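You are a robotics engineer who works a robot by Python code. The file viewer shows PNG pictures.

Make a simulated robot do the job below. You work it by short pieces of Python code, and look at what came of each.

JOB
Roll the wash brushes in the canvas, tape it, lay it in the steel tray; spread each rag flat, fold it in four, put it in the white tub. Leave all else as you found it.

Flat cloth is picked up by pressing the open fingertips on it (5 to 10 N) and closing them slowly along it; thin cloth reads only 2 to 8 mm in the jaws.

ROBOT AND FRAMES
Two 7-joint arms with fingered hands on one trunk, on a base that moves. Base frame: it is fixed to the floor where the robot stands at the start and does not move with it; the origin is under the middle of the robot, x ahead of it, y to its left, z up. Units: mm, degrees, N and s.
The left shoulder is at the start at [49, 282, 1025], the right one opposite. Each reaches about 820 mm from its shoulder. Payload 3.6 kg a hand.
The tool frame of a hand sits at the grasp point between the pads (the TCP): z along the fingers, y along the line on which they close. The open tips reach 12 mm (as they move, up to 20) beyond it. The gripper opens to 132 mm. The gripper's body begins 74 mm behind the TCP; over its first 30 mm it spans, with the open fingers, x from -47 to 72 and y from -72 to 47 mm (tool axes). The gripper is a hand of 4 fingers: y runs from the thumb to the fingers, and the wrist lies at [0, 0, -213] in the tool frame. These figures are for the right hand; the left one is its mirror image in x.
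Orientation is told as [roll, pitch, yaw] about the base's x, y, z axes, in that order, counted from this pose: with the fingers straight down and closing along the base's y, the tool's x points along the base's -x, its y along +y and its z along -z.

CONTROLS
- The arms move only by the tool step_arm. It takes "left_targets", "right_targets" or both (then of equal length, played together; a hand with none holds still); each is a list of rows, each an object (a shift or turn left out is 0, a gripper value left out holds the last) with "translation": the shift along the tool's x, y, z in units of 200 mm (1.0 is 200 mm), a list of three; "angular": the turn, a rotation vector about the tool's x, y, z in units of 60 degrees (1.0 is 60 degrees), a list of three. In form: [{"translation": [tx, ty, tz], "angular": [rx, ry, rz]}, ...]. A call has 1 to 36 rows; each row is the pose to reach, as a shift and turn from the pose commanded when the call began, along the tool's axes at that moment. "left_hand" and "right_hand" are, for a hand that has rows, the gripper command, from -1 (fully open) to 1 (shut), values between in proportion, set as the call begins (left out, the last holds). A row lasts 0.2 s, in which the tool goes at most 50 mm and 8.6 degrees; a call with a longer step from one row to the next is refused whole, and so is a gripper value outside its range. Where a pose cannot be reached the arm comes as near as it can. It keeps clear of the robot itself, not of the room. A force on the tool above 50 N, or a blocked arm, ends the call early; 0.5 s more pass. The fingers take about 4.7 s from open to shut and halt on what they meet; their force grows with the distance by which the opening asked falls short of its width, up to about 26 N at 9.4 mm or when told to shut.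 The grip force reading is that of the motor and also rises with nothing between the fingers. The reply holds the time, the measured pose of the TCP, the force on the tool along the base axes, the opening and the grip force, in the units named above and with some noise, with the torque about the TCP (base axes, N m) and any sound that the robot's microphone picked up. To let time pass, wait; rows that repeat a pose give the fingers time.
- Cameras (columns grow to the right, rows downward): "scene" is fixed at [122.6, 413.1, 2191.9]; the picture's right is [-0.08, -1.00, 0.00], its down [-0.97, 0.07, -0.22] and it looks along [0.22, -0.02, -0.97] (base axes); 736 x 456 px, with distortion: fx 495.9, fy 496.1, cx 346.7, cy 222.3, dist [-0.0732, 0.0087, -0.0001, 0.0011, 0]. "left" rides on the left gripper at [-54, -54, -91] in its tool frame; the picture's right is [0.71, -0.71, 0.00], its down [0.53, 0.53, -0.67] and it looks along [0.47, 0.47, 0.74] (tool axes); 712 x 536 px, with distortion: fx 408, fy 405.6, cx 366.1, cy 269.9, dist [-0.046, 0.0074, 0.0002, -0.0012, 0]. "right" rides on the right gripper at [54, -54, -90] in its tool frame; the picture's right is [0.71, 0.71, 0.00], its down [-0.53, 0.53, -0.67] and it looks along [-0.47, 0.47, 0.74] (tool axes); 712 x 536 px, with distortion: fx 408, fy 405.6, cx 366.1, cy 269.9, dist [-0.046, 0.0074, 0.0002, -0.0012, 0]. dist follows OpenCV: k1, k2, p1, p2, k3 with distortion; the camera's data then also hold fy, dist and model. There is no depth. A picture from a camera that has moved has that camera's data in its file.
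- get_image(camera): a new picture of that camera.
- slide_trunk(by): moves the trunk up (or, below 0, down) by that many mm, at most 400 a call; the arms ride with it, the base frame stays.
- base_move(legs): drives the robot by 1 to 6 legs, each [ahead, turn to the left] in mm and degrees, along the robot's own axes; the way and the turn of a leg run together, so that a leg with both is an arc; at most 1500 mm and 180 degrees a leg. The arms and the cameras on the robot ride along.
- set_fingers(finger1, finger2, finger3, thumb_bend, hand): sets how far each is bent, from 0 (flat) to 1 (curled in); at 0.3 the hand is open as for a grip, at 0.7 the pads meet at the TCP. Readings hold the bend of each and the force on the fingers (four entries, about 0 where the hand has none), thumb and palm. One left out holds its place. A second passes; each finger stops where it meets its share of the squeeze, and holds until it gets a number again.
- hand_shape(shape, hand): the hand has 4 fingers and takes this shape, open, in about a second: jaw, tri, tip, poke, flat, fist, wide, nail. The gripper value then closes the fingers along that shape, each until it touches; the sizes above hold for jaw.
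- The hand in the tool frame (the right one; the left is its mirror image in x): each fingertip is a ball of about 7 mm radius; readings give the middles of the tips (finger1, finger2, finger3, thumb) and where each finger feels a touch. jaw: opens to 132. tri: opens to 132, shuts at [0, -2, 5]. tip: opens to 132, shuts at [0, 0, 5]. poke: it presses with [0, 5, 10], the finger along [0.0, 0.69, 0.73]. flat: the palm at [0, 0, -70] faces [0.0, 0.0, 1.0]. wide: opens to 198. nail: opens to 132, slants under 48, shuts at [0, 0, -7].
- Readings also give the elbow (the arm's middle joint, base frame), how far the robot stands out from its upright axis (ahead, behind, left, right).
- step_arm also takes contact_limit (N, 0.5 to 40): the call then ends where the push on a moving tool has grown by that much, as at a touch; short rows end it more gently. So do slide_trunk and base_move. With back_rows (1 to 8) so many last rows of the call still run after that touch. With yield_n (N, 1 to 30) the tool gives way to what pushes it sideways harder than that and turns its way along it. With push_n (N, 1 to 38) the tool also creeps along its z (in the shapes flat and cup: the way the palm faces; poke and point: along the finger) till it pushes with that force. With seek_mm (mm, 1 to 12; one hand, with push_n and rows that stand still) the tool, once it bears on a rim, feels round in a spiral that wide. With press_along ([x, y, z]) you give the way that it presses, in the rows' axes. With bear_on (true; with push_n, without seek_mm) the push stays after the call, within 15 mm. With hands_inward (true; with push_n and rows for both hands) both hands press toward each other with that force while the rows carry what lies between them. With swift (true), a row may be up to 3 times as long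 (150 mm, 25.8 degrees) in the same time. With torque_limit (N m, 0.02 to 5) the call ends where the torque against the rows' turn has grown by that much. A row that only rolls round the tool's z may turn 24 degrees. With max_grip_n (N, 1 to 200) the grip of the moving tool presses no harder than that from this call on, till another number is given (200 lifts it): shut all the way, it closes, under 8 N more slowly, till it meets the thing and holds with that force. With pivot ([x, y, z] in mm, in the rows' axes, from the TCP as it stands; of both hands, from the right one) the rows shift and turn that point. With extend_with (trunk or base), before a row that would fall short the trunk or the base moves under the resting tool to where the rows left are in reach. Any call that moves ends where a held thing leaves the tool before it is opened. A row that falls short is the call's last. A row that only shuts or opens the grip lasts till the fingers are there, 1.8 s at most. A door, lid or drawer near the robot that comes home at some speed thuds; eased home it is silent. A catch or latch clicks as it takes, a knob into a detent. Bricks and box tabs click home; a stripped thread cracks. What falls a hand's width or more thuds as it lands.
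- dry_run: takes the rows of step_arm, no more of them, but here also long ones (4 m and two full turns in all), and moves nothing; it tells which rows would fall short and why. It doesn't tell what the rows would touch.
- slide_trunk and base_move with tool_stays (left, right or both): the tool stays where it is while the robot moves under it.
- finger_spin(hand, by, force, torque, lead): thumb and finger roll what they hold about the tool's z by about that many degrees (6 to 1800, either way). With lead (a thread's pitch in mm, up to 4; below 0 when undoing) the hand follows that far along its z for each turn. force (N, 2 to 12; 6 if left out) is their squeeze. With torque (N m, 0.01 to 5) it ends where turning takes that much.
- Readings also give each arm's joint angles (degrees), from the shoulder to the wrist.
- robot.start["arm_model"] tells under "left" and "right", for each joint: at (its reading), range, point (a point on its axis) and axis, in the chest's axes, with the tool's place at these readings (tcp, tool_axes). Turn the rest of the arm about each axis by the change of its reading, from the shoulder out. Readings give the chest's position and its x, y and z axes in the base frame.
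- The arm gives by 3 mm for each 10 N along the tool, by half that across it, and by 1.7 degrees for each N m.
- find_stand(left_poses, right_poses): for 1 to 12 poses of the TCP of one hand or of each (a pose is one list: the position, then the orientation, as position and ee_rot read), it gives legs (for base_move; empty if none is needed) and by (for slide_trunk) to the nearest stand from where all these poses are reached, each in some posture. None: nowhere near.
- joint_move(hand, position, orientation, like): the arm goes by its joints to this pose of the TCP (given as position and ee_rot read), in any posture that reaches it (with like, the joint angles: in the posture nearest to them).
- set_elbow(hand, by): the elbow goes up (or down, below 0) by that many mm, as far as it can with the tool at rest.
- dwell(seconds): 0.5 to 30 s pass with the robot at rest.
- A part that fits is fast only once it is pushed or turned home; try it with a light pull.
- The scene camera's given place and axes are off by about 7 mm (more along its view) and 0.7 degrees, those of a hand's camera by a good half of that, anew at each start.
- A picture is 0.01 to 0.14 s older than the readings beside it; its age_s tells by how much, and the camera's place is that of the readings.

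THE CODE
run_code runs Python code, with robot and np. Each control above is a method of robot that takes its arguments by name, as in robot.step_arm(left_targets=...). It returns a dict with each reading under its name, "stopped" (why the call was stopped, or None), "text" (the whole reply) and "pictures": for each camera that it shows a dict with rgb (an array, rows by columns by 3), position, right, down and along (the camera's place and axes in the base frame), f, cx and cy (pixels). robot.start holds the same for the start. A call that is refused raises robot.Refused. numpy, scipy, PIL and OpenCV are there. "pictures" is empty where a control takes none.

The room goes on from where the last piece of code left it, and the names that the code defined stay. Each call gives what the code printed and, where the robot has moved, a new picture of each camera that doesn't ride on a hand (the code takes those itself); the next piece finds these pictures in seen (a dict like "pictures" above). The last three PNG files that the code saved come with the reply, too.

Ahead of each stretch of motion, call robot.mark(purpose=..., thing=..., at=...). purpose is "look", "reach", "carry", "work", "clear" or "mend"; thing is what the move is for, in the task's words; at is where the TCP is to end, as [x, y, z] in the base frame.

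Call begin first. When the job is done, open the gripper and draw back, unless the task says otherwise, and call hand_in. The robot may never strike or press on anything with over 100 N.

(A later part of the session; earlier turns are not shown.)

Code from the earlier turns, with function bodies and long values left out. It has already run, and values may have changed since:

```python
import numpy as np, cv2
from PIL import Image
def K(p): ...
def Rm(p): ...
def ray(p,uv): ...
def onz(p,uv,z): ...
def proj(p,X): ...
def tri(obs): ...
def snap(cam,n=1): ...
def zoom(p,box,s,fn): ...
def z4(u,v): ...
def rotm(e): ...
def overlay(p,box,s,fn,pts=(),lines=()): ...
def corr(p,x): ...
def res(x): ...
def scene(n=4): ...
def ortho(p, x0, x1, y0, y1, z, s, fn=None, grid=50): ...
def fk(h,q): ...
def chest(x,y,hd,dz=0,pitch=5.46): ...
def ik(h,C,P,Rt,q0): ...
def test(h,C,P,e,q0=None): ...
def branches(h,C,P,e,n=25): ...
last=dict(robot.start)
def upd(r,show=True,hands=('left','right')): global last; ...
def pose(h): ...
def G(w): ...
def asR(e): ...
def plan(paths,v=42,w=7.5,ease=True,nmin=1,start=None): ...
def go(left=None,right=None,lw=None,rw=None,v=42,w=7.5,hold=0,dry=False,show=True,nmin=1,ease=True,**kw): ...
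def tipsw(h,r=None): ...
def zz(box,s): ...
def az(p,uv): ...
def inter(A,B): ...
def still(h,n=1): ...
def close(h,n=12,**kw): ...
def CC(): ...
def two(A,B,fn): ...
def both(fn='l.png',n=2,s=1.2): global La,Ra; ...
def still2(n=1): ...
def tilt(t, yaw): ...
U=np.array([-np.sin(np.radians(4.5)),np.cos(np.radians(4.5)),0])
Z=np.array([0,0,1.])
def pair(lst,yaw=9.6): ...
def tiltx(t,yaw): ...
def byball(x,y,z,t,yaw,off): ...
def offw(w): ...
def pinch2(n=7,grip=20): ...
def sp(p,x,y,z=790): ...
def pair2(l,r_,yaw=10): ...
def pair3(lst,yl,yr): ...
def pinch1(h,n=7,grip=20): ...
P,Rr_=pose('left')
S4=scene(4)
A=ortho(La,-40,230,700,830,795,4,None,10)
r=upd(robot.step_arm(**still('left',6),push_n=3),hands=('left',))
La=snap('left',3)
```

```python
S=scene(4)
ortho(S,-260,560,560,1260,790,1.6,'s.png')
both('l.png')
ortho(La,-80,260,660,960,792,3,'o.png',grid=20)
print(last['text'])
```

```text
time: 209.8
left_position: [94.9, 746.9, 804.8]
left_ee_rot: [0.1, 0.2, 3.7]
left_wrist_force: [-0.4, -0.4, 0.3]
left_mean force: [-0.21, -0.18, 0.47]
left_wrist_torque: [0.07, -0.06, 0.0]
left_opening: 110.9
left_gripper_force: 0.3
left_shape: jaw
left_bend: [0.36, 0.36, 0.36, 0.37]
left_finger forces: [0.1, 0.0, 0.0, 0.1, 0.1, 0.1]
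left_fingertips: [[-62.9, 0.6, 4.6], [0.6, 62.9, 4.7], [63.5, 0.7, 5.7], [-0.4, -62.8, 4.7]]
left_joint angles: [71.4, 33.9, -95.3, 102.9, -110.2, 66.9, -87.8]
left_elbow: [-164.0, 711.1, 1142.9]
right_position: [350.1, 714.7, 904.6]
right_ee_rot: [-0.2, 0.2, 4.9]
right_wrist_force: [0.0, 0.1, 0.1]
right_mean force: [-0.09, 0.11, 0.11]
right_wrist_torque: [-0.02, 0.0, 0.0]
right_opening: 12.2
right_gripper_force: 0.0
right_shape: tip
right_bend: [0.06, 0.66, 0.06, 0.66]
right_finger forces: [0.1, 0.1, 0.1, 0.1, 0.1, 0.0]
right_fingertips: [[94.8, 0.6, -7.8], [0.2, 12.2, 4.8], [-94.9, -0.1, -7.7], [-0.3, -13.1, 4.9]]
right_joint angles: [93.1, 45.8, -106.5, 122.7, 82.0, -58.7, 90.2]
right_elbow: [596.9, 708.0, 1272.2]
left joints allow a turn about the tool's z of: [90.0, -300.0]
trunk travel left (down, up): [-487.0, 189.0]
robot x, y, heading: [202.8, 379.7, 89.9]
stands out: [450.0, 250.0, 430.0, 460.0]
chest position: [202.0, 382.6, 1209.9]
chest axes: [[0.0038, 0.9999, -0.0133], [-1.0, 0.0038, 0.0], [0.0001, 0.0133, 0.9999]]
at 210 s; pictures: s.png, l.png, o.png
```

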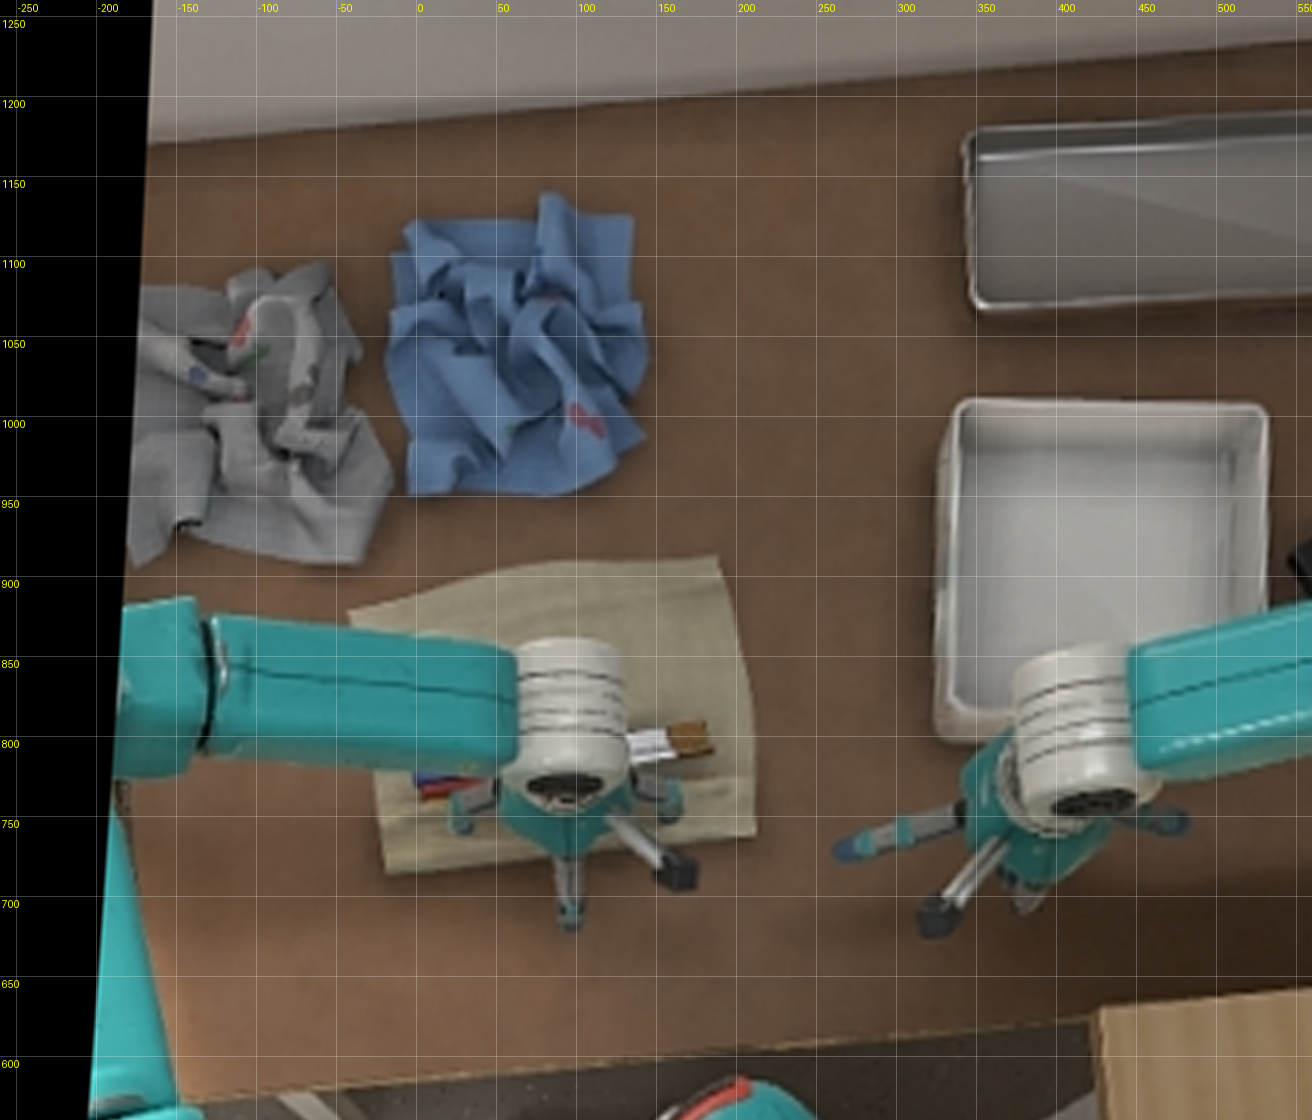

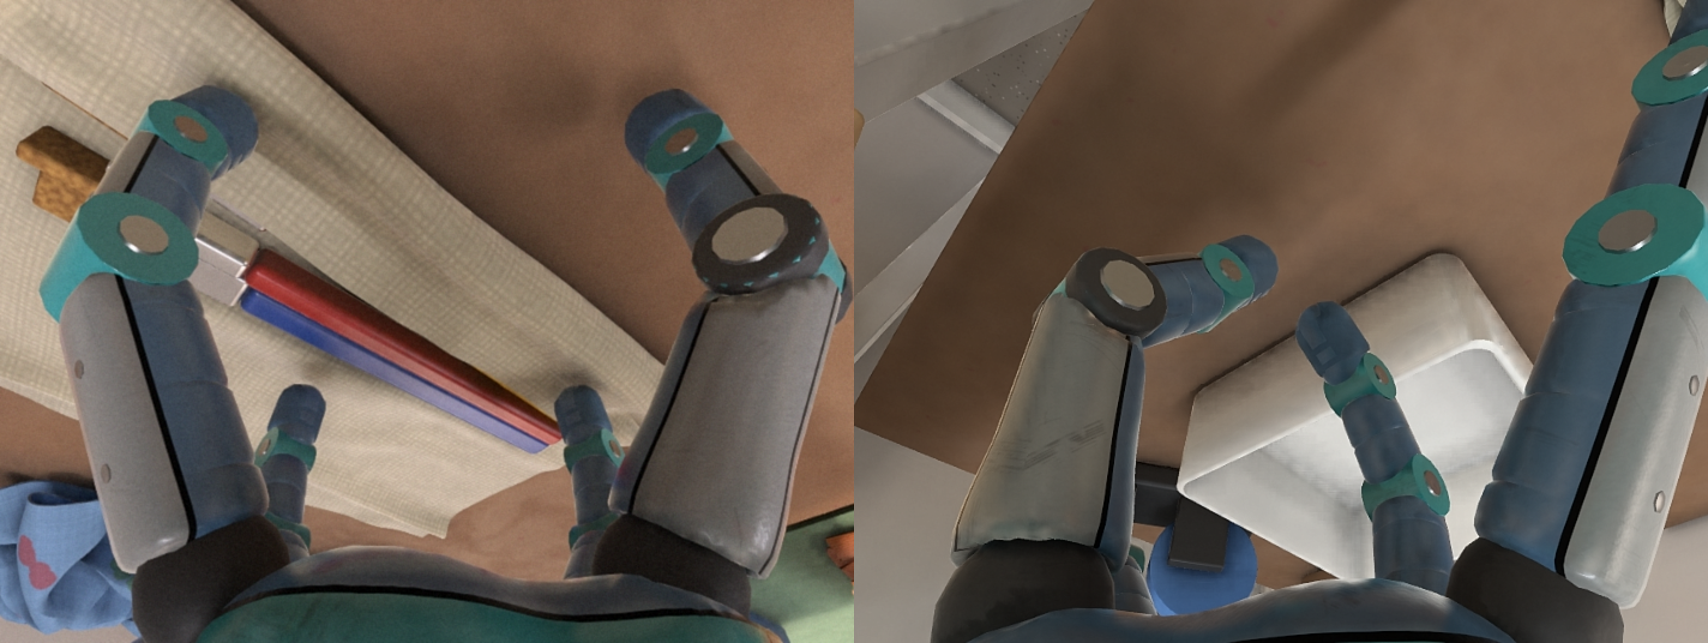

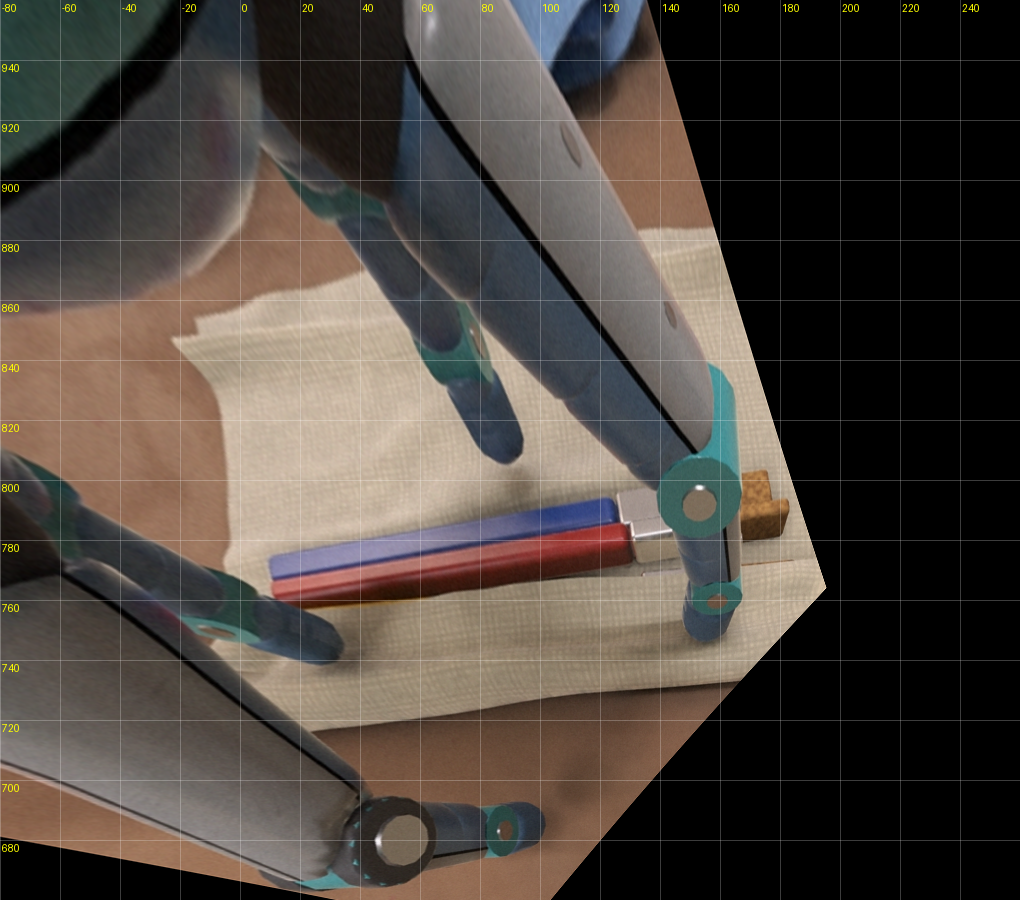

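```python
P,Rr=pose('left')
print(P,U)
robot.mark(purpose='work',thing='canvas: draw the flap over the wash brushes',at=(P+U*34).tolist())
r=upd(robot.step_arm(**still('left',4),push_n=3),hands=('left',))
print(tipsw('left'), last.get('left_touch'), last['left_finger forces'])
```

```text
[ 94.9 746.9 804.8] [-0.1  1.   0. ]
t 210.8 stopped: None
  left [95.4, 747.1, 801.4] [0.1, 0.0, 3.7] F [-0.6, 0.0, 2.7] op 110.6 gf 0.0 q [71.0, 34.0, -96.0, 102.0, -110.0, 66.0, -88.0]
  > left joints allow a turn about the tool's z of: [90.0, -300.0]
[array([158.1, 751.8, 796.8]), array([ 90.7, 809.8, 796.8]), array([ 32. , 743.7, 795.7]), array([ 99.9, 684.5, 796.6])] [None, None, [66.9, -3.0, 12.2], None] [0.1, 0.1, 0.0, 0.1, 0.0, 0.0]
at 211 s; pictures: scene
```

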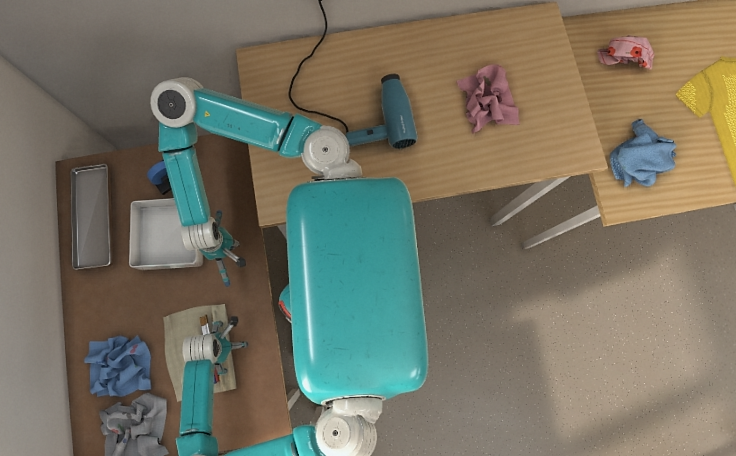

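```python
La=snap('left',3)
two(Image.fromarray(La['rgb']).resize((1068,804),Image.BICUBIC),ortho(La,-40,220,700,860,790,3,grid=20),'l.png')
```

```text
at 211 s; pictures: l.png
```

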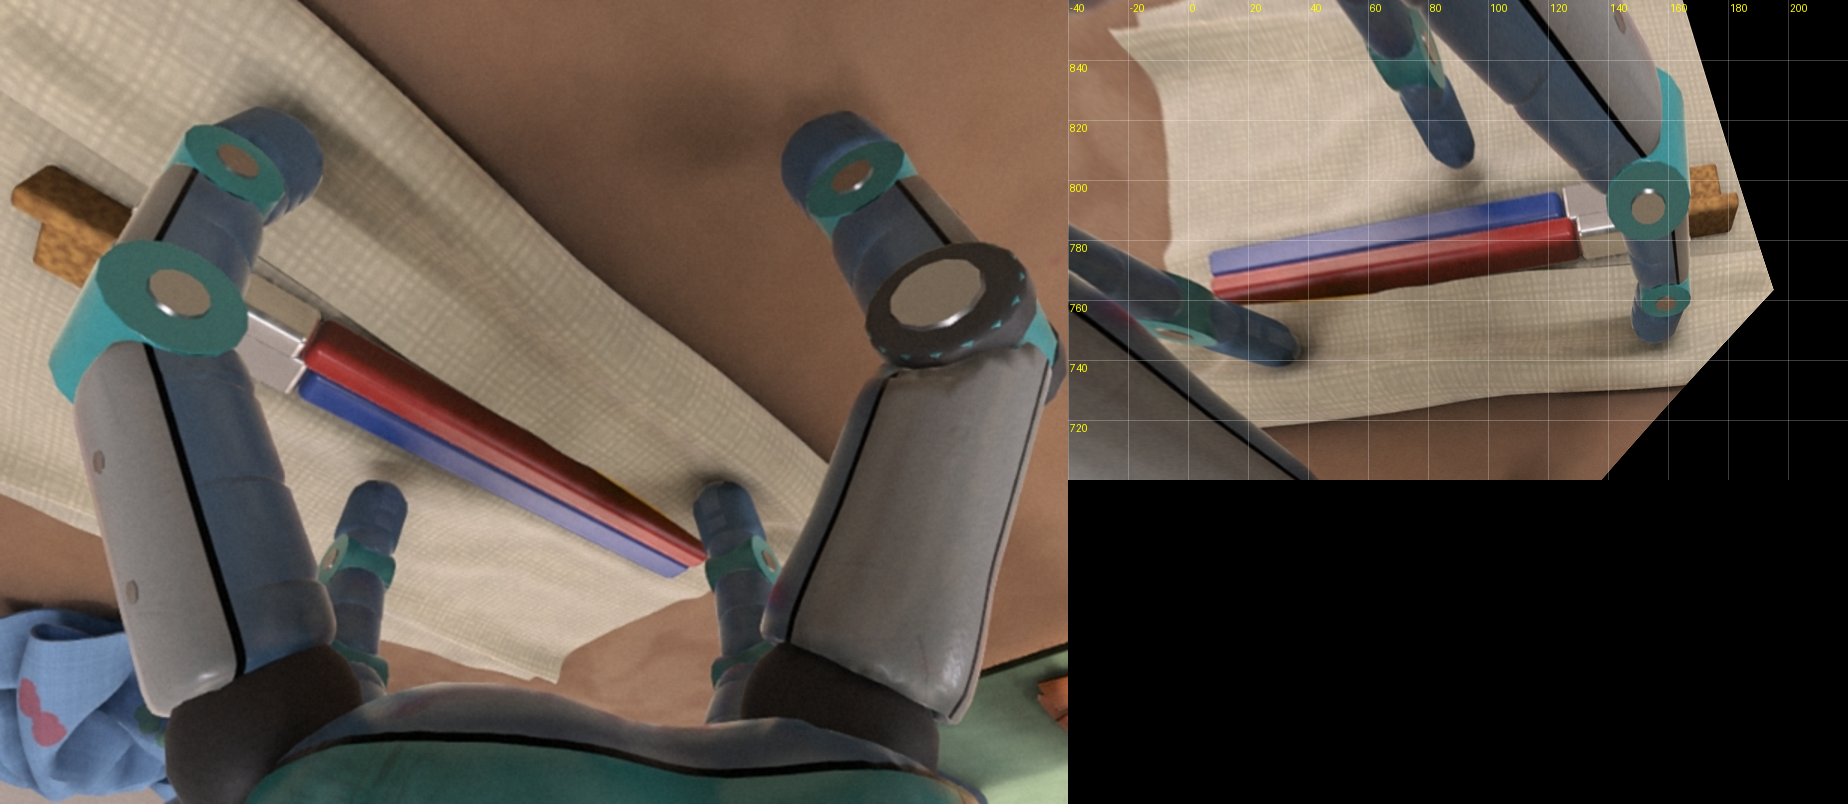

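```python
P,Rr=pose('left')
r=go(left=[(P+U*18,Rr)],v=5,push_n=4,ease=False)
print(tipsw('left'), last.get('left_touch'), last['left_finger forces'])
La=snap('left',3)
two(Image.fromarray(La['rgb']).resize((1068,804),Image.BICUBIC),ortho(La,-40,220,700,860,790,3,grid=20),'l.png')
```

```text
t 212.2 stopped: None
  left [93.6, 763.8, 800.4] [0.0, 0.0, 3.6] F [0.0, -1.4, 3.4] op 111.6 gf 0.1 q [71.0, 33.0, -95.0, 99.0, -109.0, 66.0, -92.0]
  > left joints allow a turn about the tool's z of: [80.0, -300.0]
[array([156.3, 768.3, 795.8]), array([ 89.1, 826.5, 795.7]), array([ 30.2, 760.5, 794.7]), array([ 97.9, 701.1, 795.7])] [None, None, [66.9, -3.0, 12.2], None] [0.0, 0.0, 0.0, 0.0, 0.0, 0.0]
at 212 s; pictures: scene, l.png
```

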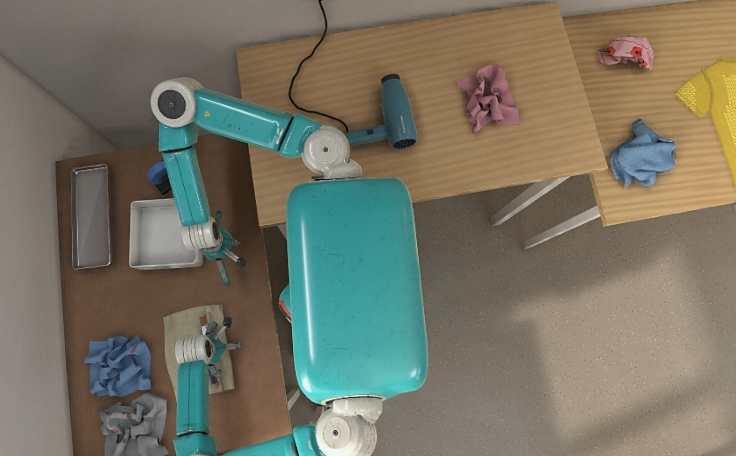

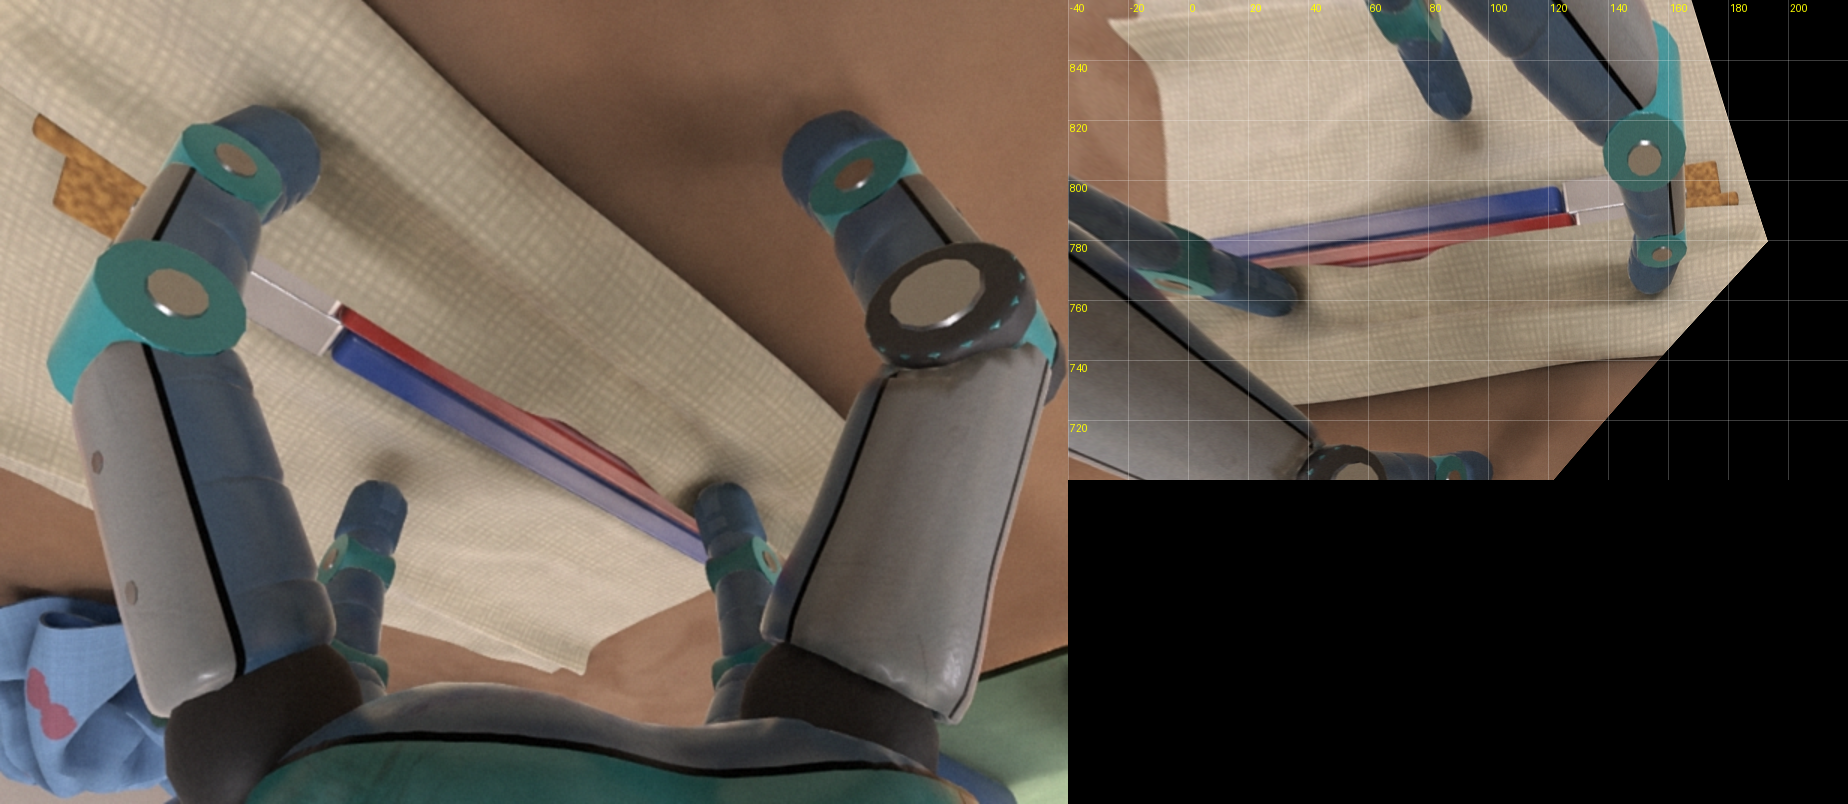

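```python
P,Rr=pose('left')
r=go(left=[(P+U*24,Rr)],v=5,push_n=4,ease=False)
print(tipsw('left'), last.get('left_touch'), last['left_finger forces'])
La=snap('left',3)
two(Image.fromarray(La['rgb']).resize((1068,804),Image.BICUBIC),ortho(La,-40,220,700,900,790,3,grid=20),'l.png')
S=scene(4); ortho(S,-100,300,660,960,790,3,'s.png',grid=20)
```

```text
t 213.6 stopped: None
  left [91.8, 788.1, 800.5] [0.2, 0.1, 3.6] F [-0.1, -1.4, 4.0] op 111.6 gf 0.0 q [72.0, 33.0, -94.0, 94.0, -106.0, 65.0, -96.0]
  > left joints allow a turn about the tool's z of: [70.0, -310.0]
[array([153.3, 792.7, 795.2]), array([ 87.2, 850.9, 796. ]), array([ 30. , 784.5, 795.8]), array([ 96.1, 725.5, 795.6])] [None, None, [66.9, -3.0, 12.2], None] [0.0, 0.0, 0.0, 0.0, 0.0, 0.1]
at 214 s; pictures: scene, l.png, s.png
```

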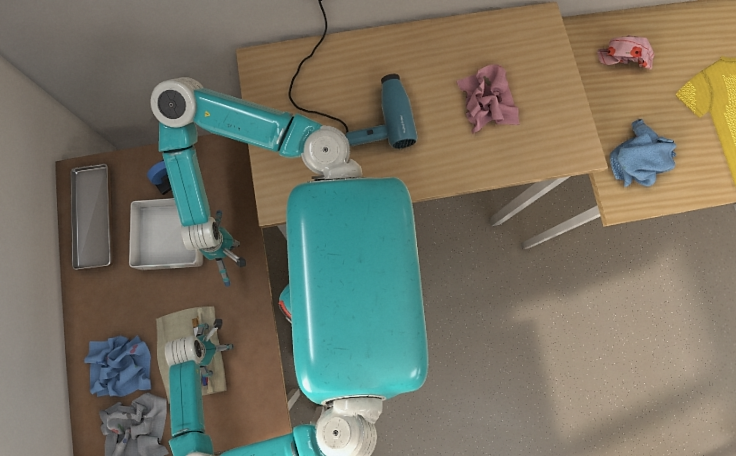

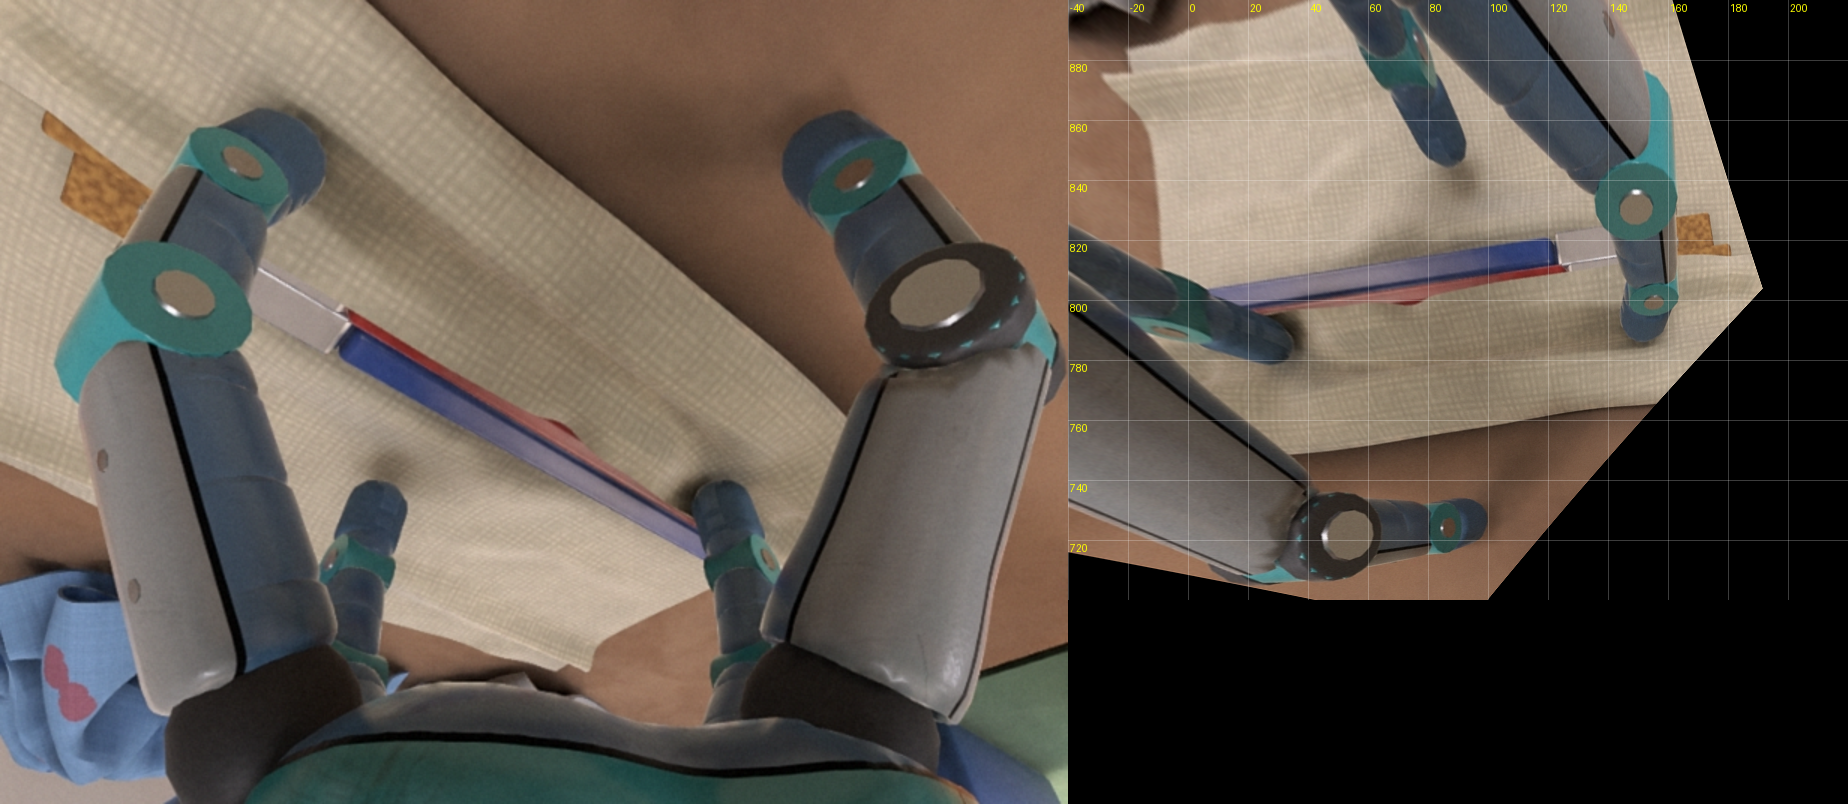

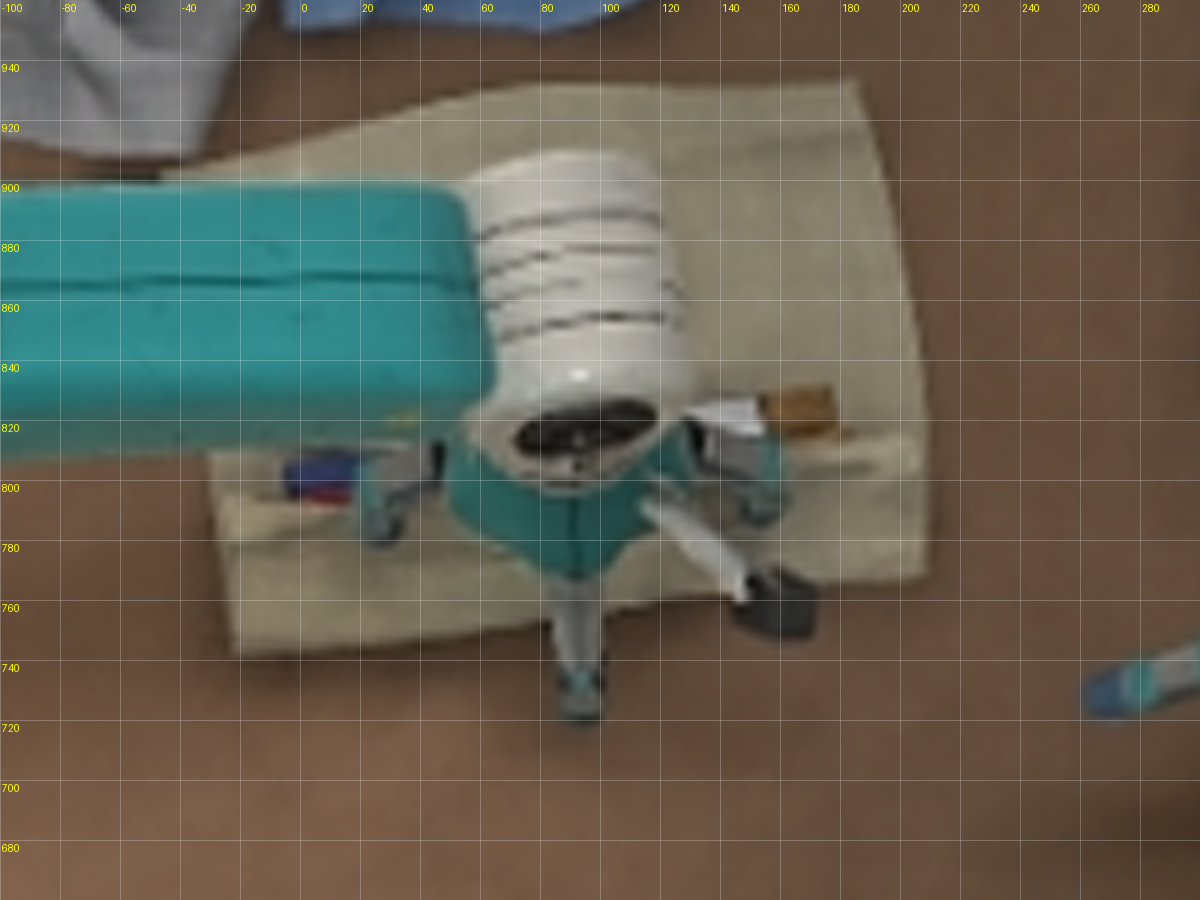

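```python
C=CC(); qr=np.array(last['right_joint angles']); ql=np.array(last['left_joint angles'])
for dz in (0,-60,-120,-180):
    C2=(C[0]+[0,0,dz],C[1]); print('dz',dz)
    test('right',C2,[172,915,798],[0,0,10],qr)
    test('right',C2,[172,850,798],[0,0,10],qr)
    test('right',C2,[185,700,798],[0,0,10],qr)
    test('left',C2,[-25,885,796],[0,0,10],ql)
    test('left',C2,[-10,680,796],[0,0,10],ql)
```

```text
dz 0
right [172, 915, 798] [0, 0, 10] err 15.4 [ 78. -13. -92.  11.  97. -67.  28.] elb [ 325.  669. 1116.]
right [172, 850, 798] [0, 0, 10] err 0.0 [ 80.   1. -98.  49.  93. -64.  53.] elb [ 390.  707. 1137.]
right [185, 700, 798] [0, 0, 10] err 0.0 [  84.   10. -106.   92.   79.  -58.   92.] elb [ 428.  724. 1166.]
left [-25, 885, 796] [0, 0, 10] err 0.0 [  68.   40.  -90.   74.  -96.   63. -120.] elb [-201.  698. 1143.]
left [-10, 680, 796] [0, 0, 10] err 0.0 [  63.   53.  -98.  122. -123.   65.  -79.] elb [-265.  659. 1143.]
dz -60
right [172, 915, 798] [0, 0, 10] err 0.2 [ 84. -12. -90.  12.  99. -74.  28.] elb [ 321.  678. 1087.]
right [172, 850, 798] [0, 0, 10] err 0.0 [ 86.   7. -96.  59.  96. -67.  58.] elb [ 408.  722. 1120.]
right [185, 700, 798] [0, 0, 10] err 0.0 [  91.   14. -102.   99.   84.  -61.   93.] elb [ 436.  731. 1151.]
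left [-25, 885, 796] [0, 0, 10] err 0.0 [  73.   46.  -88.   82.  -94.   68. -118.] elb [-217.  698. 1119.]
left [-10, 680, 796] [0, 0, 10] err 0.0 [  69.   57.  -95.  130. -115.   69.  -78.] elb [-275.  661. 1124.]
dz -120
right [172, 915, 798] [0, 0, 10] err 0.0 [ 90.   1. -90.  35. 101. -76.  40.] elb [ 368.  712. 1073.]
right [172, 850, 798] [0, 0, 10] err 0.0 [ 92.  11. -93.  65.  99. -71.  60.] elb [ 419.  728. 1099.]
right [185, 700, 798] [0, 0, 10] err 0.0 [ 97.  18. -98. 104.  91. -64.  93.] elb [ 445.  731. 1135.]
left [-25, 885, 796] [0, 0, 10] err 0.0 [  78.   50.  -85.   87.  -90.   73. -117.] elb [-228.  696. 1092.]
left [-10, 680, 796] [0, 0, 10] err 0.0 [  76.   62.  -92.  135. -106.   72.  -79.] elb [-282.  658. 1106.]
dz -180
right [172, 915, 798] [0, 0, 10] err 0.0 [ 96.   5. -88.  41. 103. -81.  42.] elb [ 381.  718. 1051.]
right [172, 850, 798] [0, 0, 10] err 0.0 [ 98.  15. -90.  68. 102. -76.  60.] elb [ 427.  729. 1076.]
right [185, 700, 798] [0, 0, 10] err 0.0 [103.  22. -93. 106.  98. -68.  92.] elb [ 453.  727. 1116.]
left [-25, 885, 796] [0, 0, 10] err 0.0 [  83.   53.  -82.   90.  -86.   79. -117.] elb [-234.  692. 1062.]
left [-10, 680, 796] [0, 0, 10] err 0.0 [ 83.  66. -87. 138. -95.  75. -80.] elb [-287.  650. 1086.]
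at 214 s; pictures: none, as the robot has not moved
```

```python
P,Rr=pose('left')
robot.mark(purpose='work',thing='canvas: slide it back within reach of both hands',at=[93,772,795])
r=go(left=[(P+Z*16,None),([89,822,819],[0,0,7]),([88,834,812],[0,0,8]),([88,834,799],[0,0,8])],v=14,lw=132)
print(tipsw('left'))
La=snap('left',3)
two(Image.fromarray(La['rgb']).resize((1068,804),Image.BICUBIC),ortho(La,-60,220,720,940,786,3,grid=20),'l.png')
```

```text
t 215.5 stopped: None
  left [88.1, 834.3, 799.3] [-0.3, 0.3, 7.9] F [-0.3, -0.3, 3.2] op 131.2 gf 0.0 q [72.0, 30.0, -92.0, 82.0, -101.0, 66.0, -103.0]
  > left joints allow a turn about the tool's z of: [70.0, -310.0]
[array([159.9, 843.8, 793.5]), array([ 78.1, 907.3, 793.9]), array([ 15.6, 823.9, 793.8]), array([ 98.1, 760.5, 794.9])]
at 216 s; pictures: scene, l.png
```

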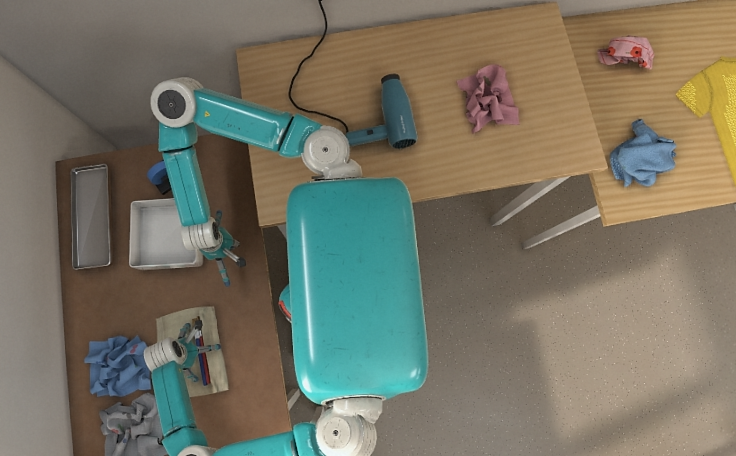

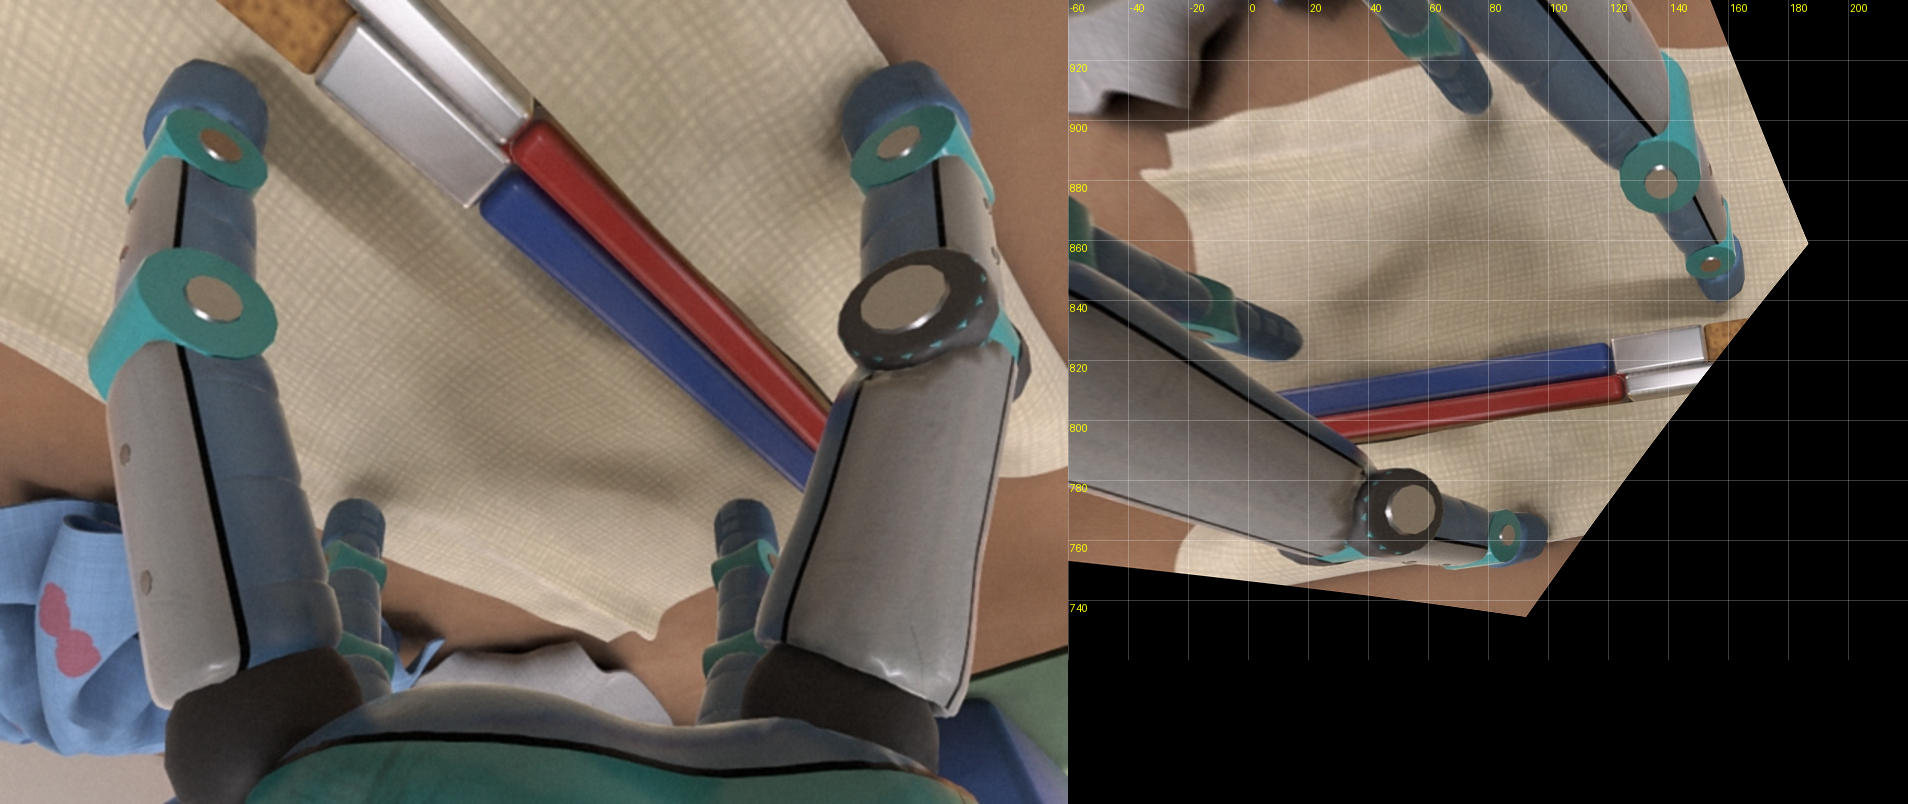

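```python
P,Rr=pose('left')
r=go(left=[(P-Z*4,tilt(2,8))],v=3,ease=False,hold=2,push_n=8)
print(tipsw('left'), last.get('left_touch'))
```

```text
t 216.8 stopped: None
  left [87.4, 833.9, 792.2] [-2.0, 0.2, 8.1] F [-0.1, -0.8, 1.5] op 131.9 gf 0.1 q [71.0, 29.0, -92.0, 80.0, -99.0, 66.0, -105.0]
  > left joints allow a turn about the tool's z of: [60.0, -310.0]
[array([159.2, 843.5, 786.6]), array([ 77.2, 906.7, 784.6]), array([ 15. , 823.1, 786.6]), array([ 97.3, 765.2, 787.7])] [None, None, [66.9, -3.0, 12.2], None]
at 217 s; pictures: scene
```

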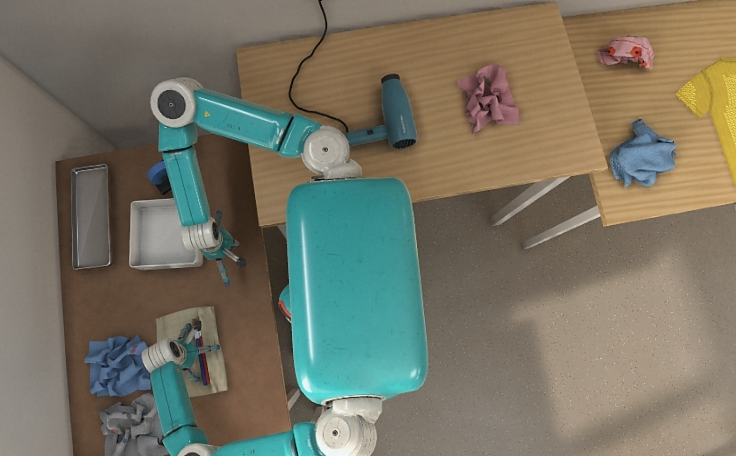

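```python
print(r['text'])
La=snap('left',3)
two(Image.fromarray(La['rgb']).resize((1068,804),Image.BICUBIC),ortho(La,-60,220,720,940,783,3,grid=20),'l.png')
```

```text
time: 216.8
left_position: [87.4, 833.9, 792.2]
left_ee_rot: [-2.0, 0.2, 8.1]
left_wrist_force: [-0.1, -0.8, 1.5]
left_mean force: [-0.14, -1.04, 4.44]
left_wrist_torque: [0.14, 0.0, 0.0]
left_opening: 131.9
left_gripper_force: 0.1
left_shape: jaw
left_bend: [0.3, 0.3, 0.3, 0.3]
left_finger forces: [0.0, 0.2, 0.1, 0.0, 0.0, 0.1]
left_fingertips: [[-72.5, -0.4, 5.4], [-0.2, 73.7, 5.0], [73.2, -0.3, 5.9], [-0.1, -69.2, 6.9]]
left_joint angles: [71.0, 29.4, -91.6, 79.5, -99.3, 65.7, -105.3]
left_elbow: [-140.9, 715.1, 1134.0]
right_position: [350.0, 714.7, 904.6]
right_ee_rot: [-0.3, 0.2, 4.9]
right_wrist_force: [0.1, 0.1, 0.1]
right_mean force: [-0.03, 0.13, 0.14]
right_wrist_torque: [-0.01, 0.02, 0.0]
right_opening: 12.2
right_gripper_force: 0.1
right_shape: tip
right_bend: [0.06, 0.66, 0.06, 0.66]
right_finger forces: [0.0, 0.0, 0.1, 0.1, 0.0, 0.0]
right_fingertips: [[94.8, 0.6, -7.8], [0.2, 12.2, 4.8], [-94.9, -0.1, -7.7], [-0.3, -13.1, 4.9]]
right_joint angles: [93.1, 45.8, -106.5, 122.7, 82.0, -58.7, 90.2]
right_elbow: [596.9, 708.0, 1272.2]
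left joints allow a turn about the tool's z of: [60.0, -310.0]
trunk travel left (down, up): [-487.0, 189.0]
robot x, y, heading: [202.8, 379.7, 89.9]
stands out: [540.0, 250.0, 420.0, 460.0]
chest position: [201.9, 382.6, 1209.8]
chest axes: [[0.0038, 0.9999, -0.0133], [-1.0, 0.0038, 0.0], [0.0, 0.0133, 0.9999]]
at 217 s; pictures: l.png
```

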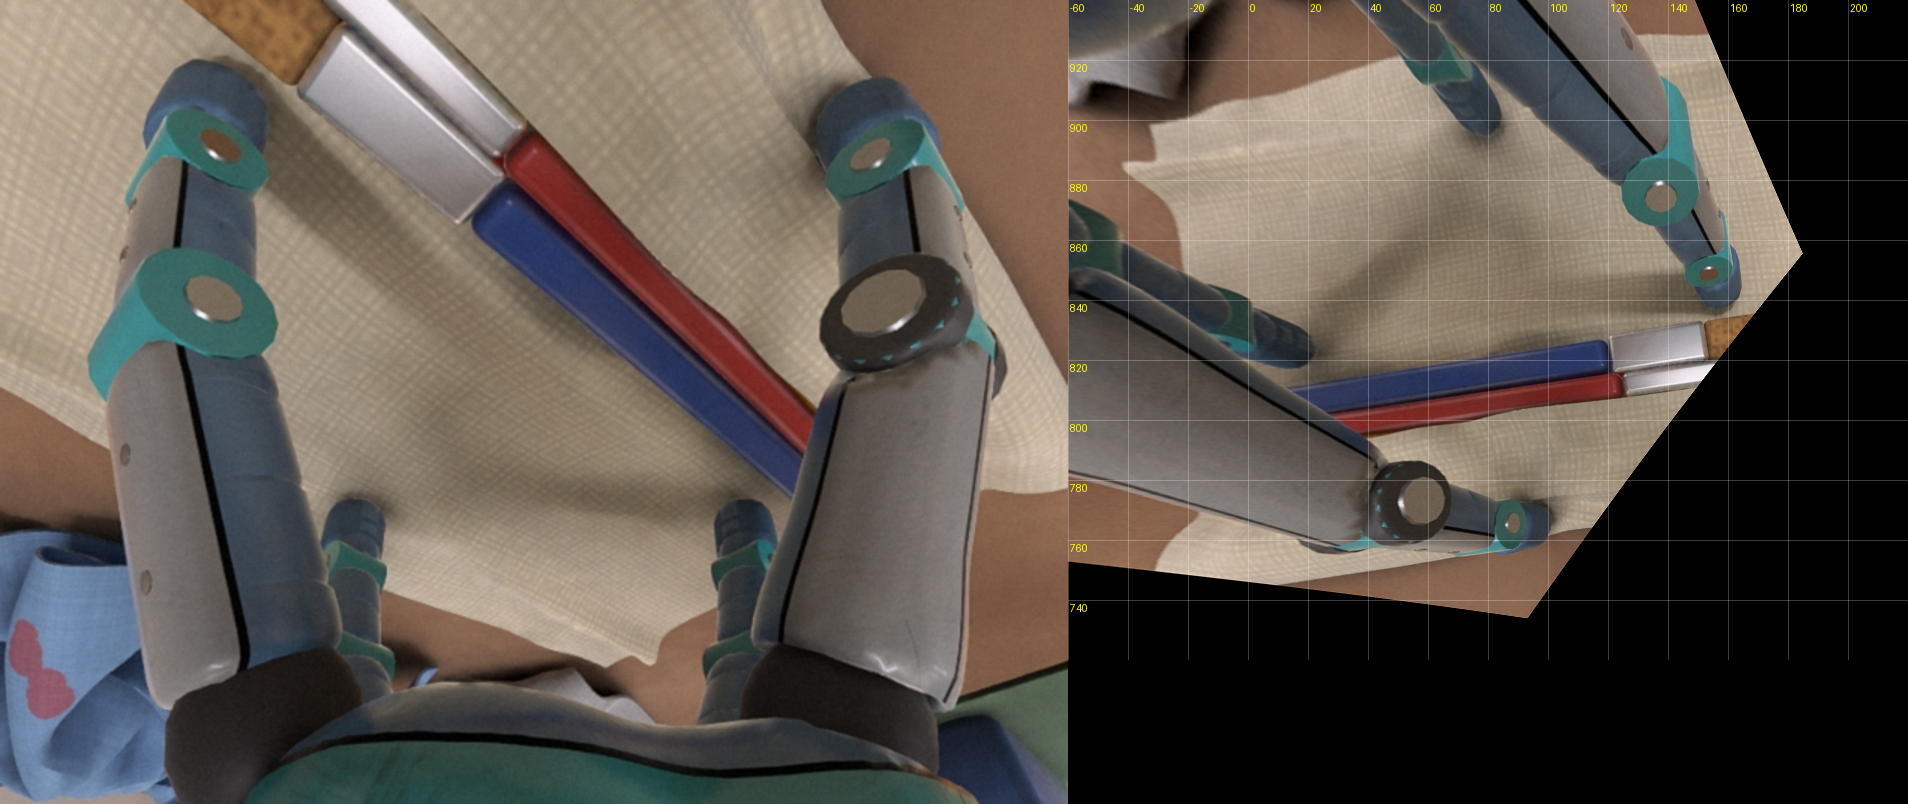

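```python
P,Rr=pose('left')
r=go(left=[(P-U*64,None)],v=9,push_n=6)
print(tipsw('left'))
La=snap('left',3)
two(Image.fromarray(La['rgb']).resize((1068,804),Image.BICUBIC),ortho(La,-60,220,660,900,783,3,grid=20),'l.png')
S=scene(4); ortho(S,-100,300,640,940,785,3,'s.png',grid=20)
```

```text
t 219.1 stopped: None
  left [93.8, 771.7, 791.9] [-1.2, -0.1, 8.1] F [0.2, 1.4, 6.1] op 131.2 gf 0.1 q [70.0, 32.0, -94.0, 95.0, -107.0, 65.0, -91.0]
  > left joints allow a turn about the tool's z of: [80.0, -300.0]
[array([165.7, 781.4, 786.6]), array([ 83.7, 844.6, 785.3]), array([ 21.4, 761. , 785.9]), array([103.7, 700.6, 788.1])]
at 219 s; pictures: scene, l.png, s.png
```

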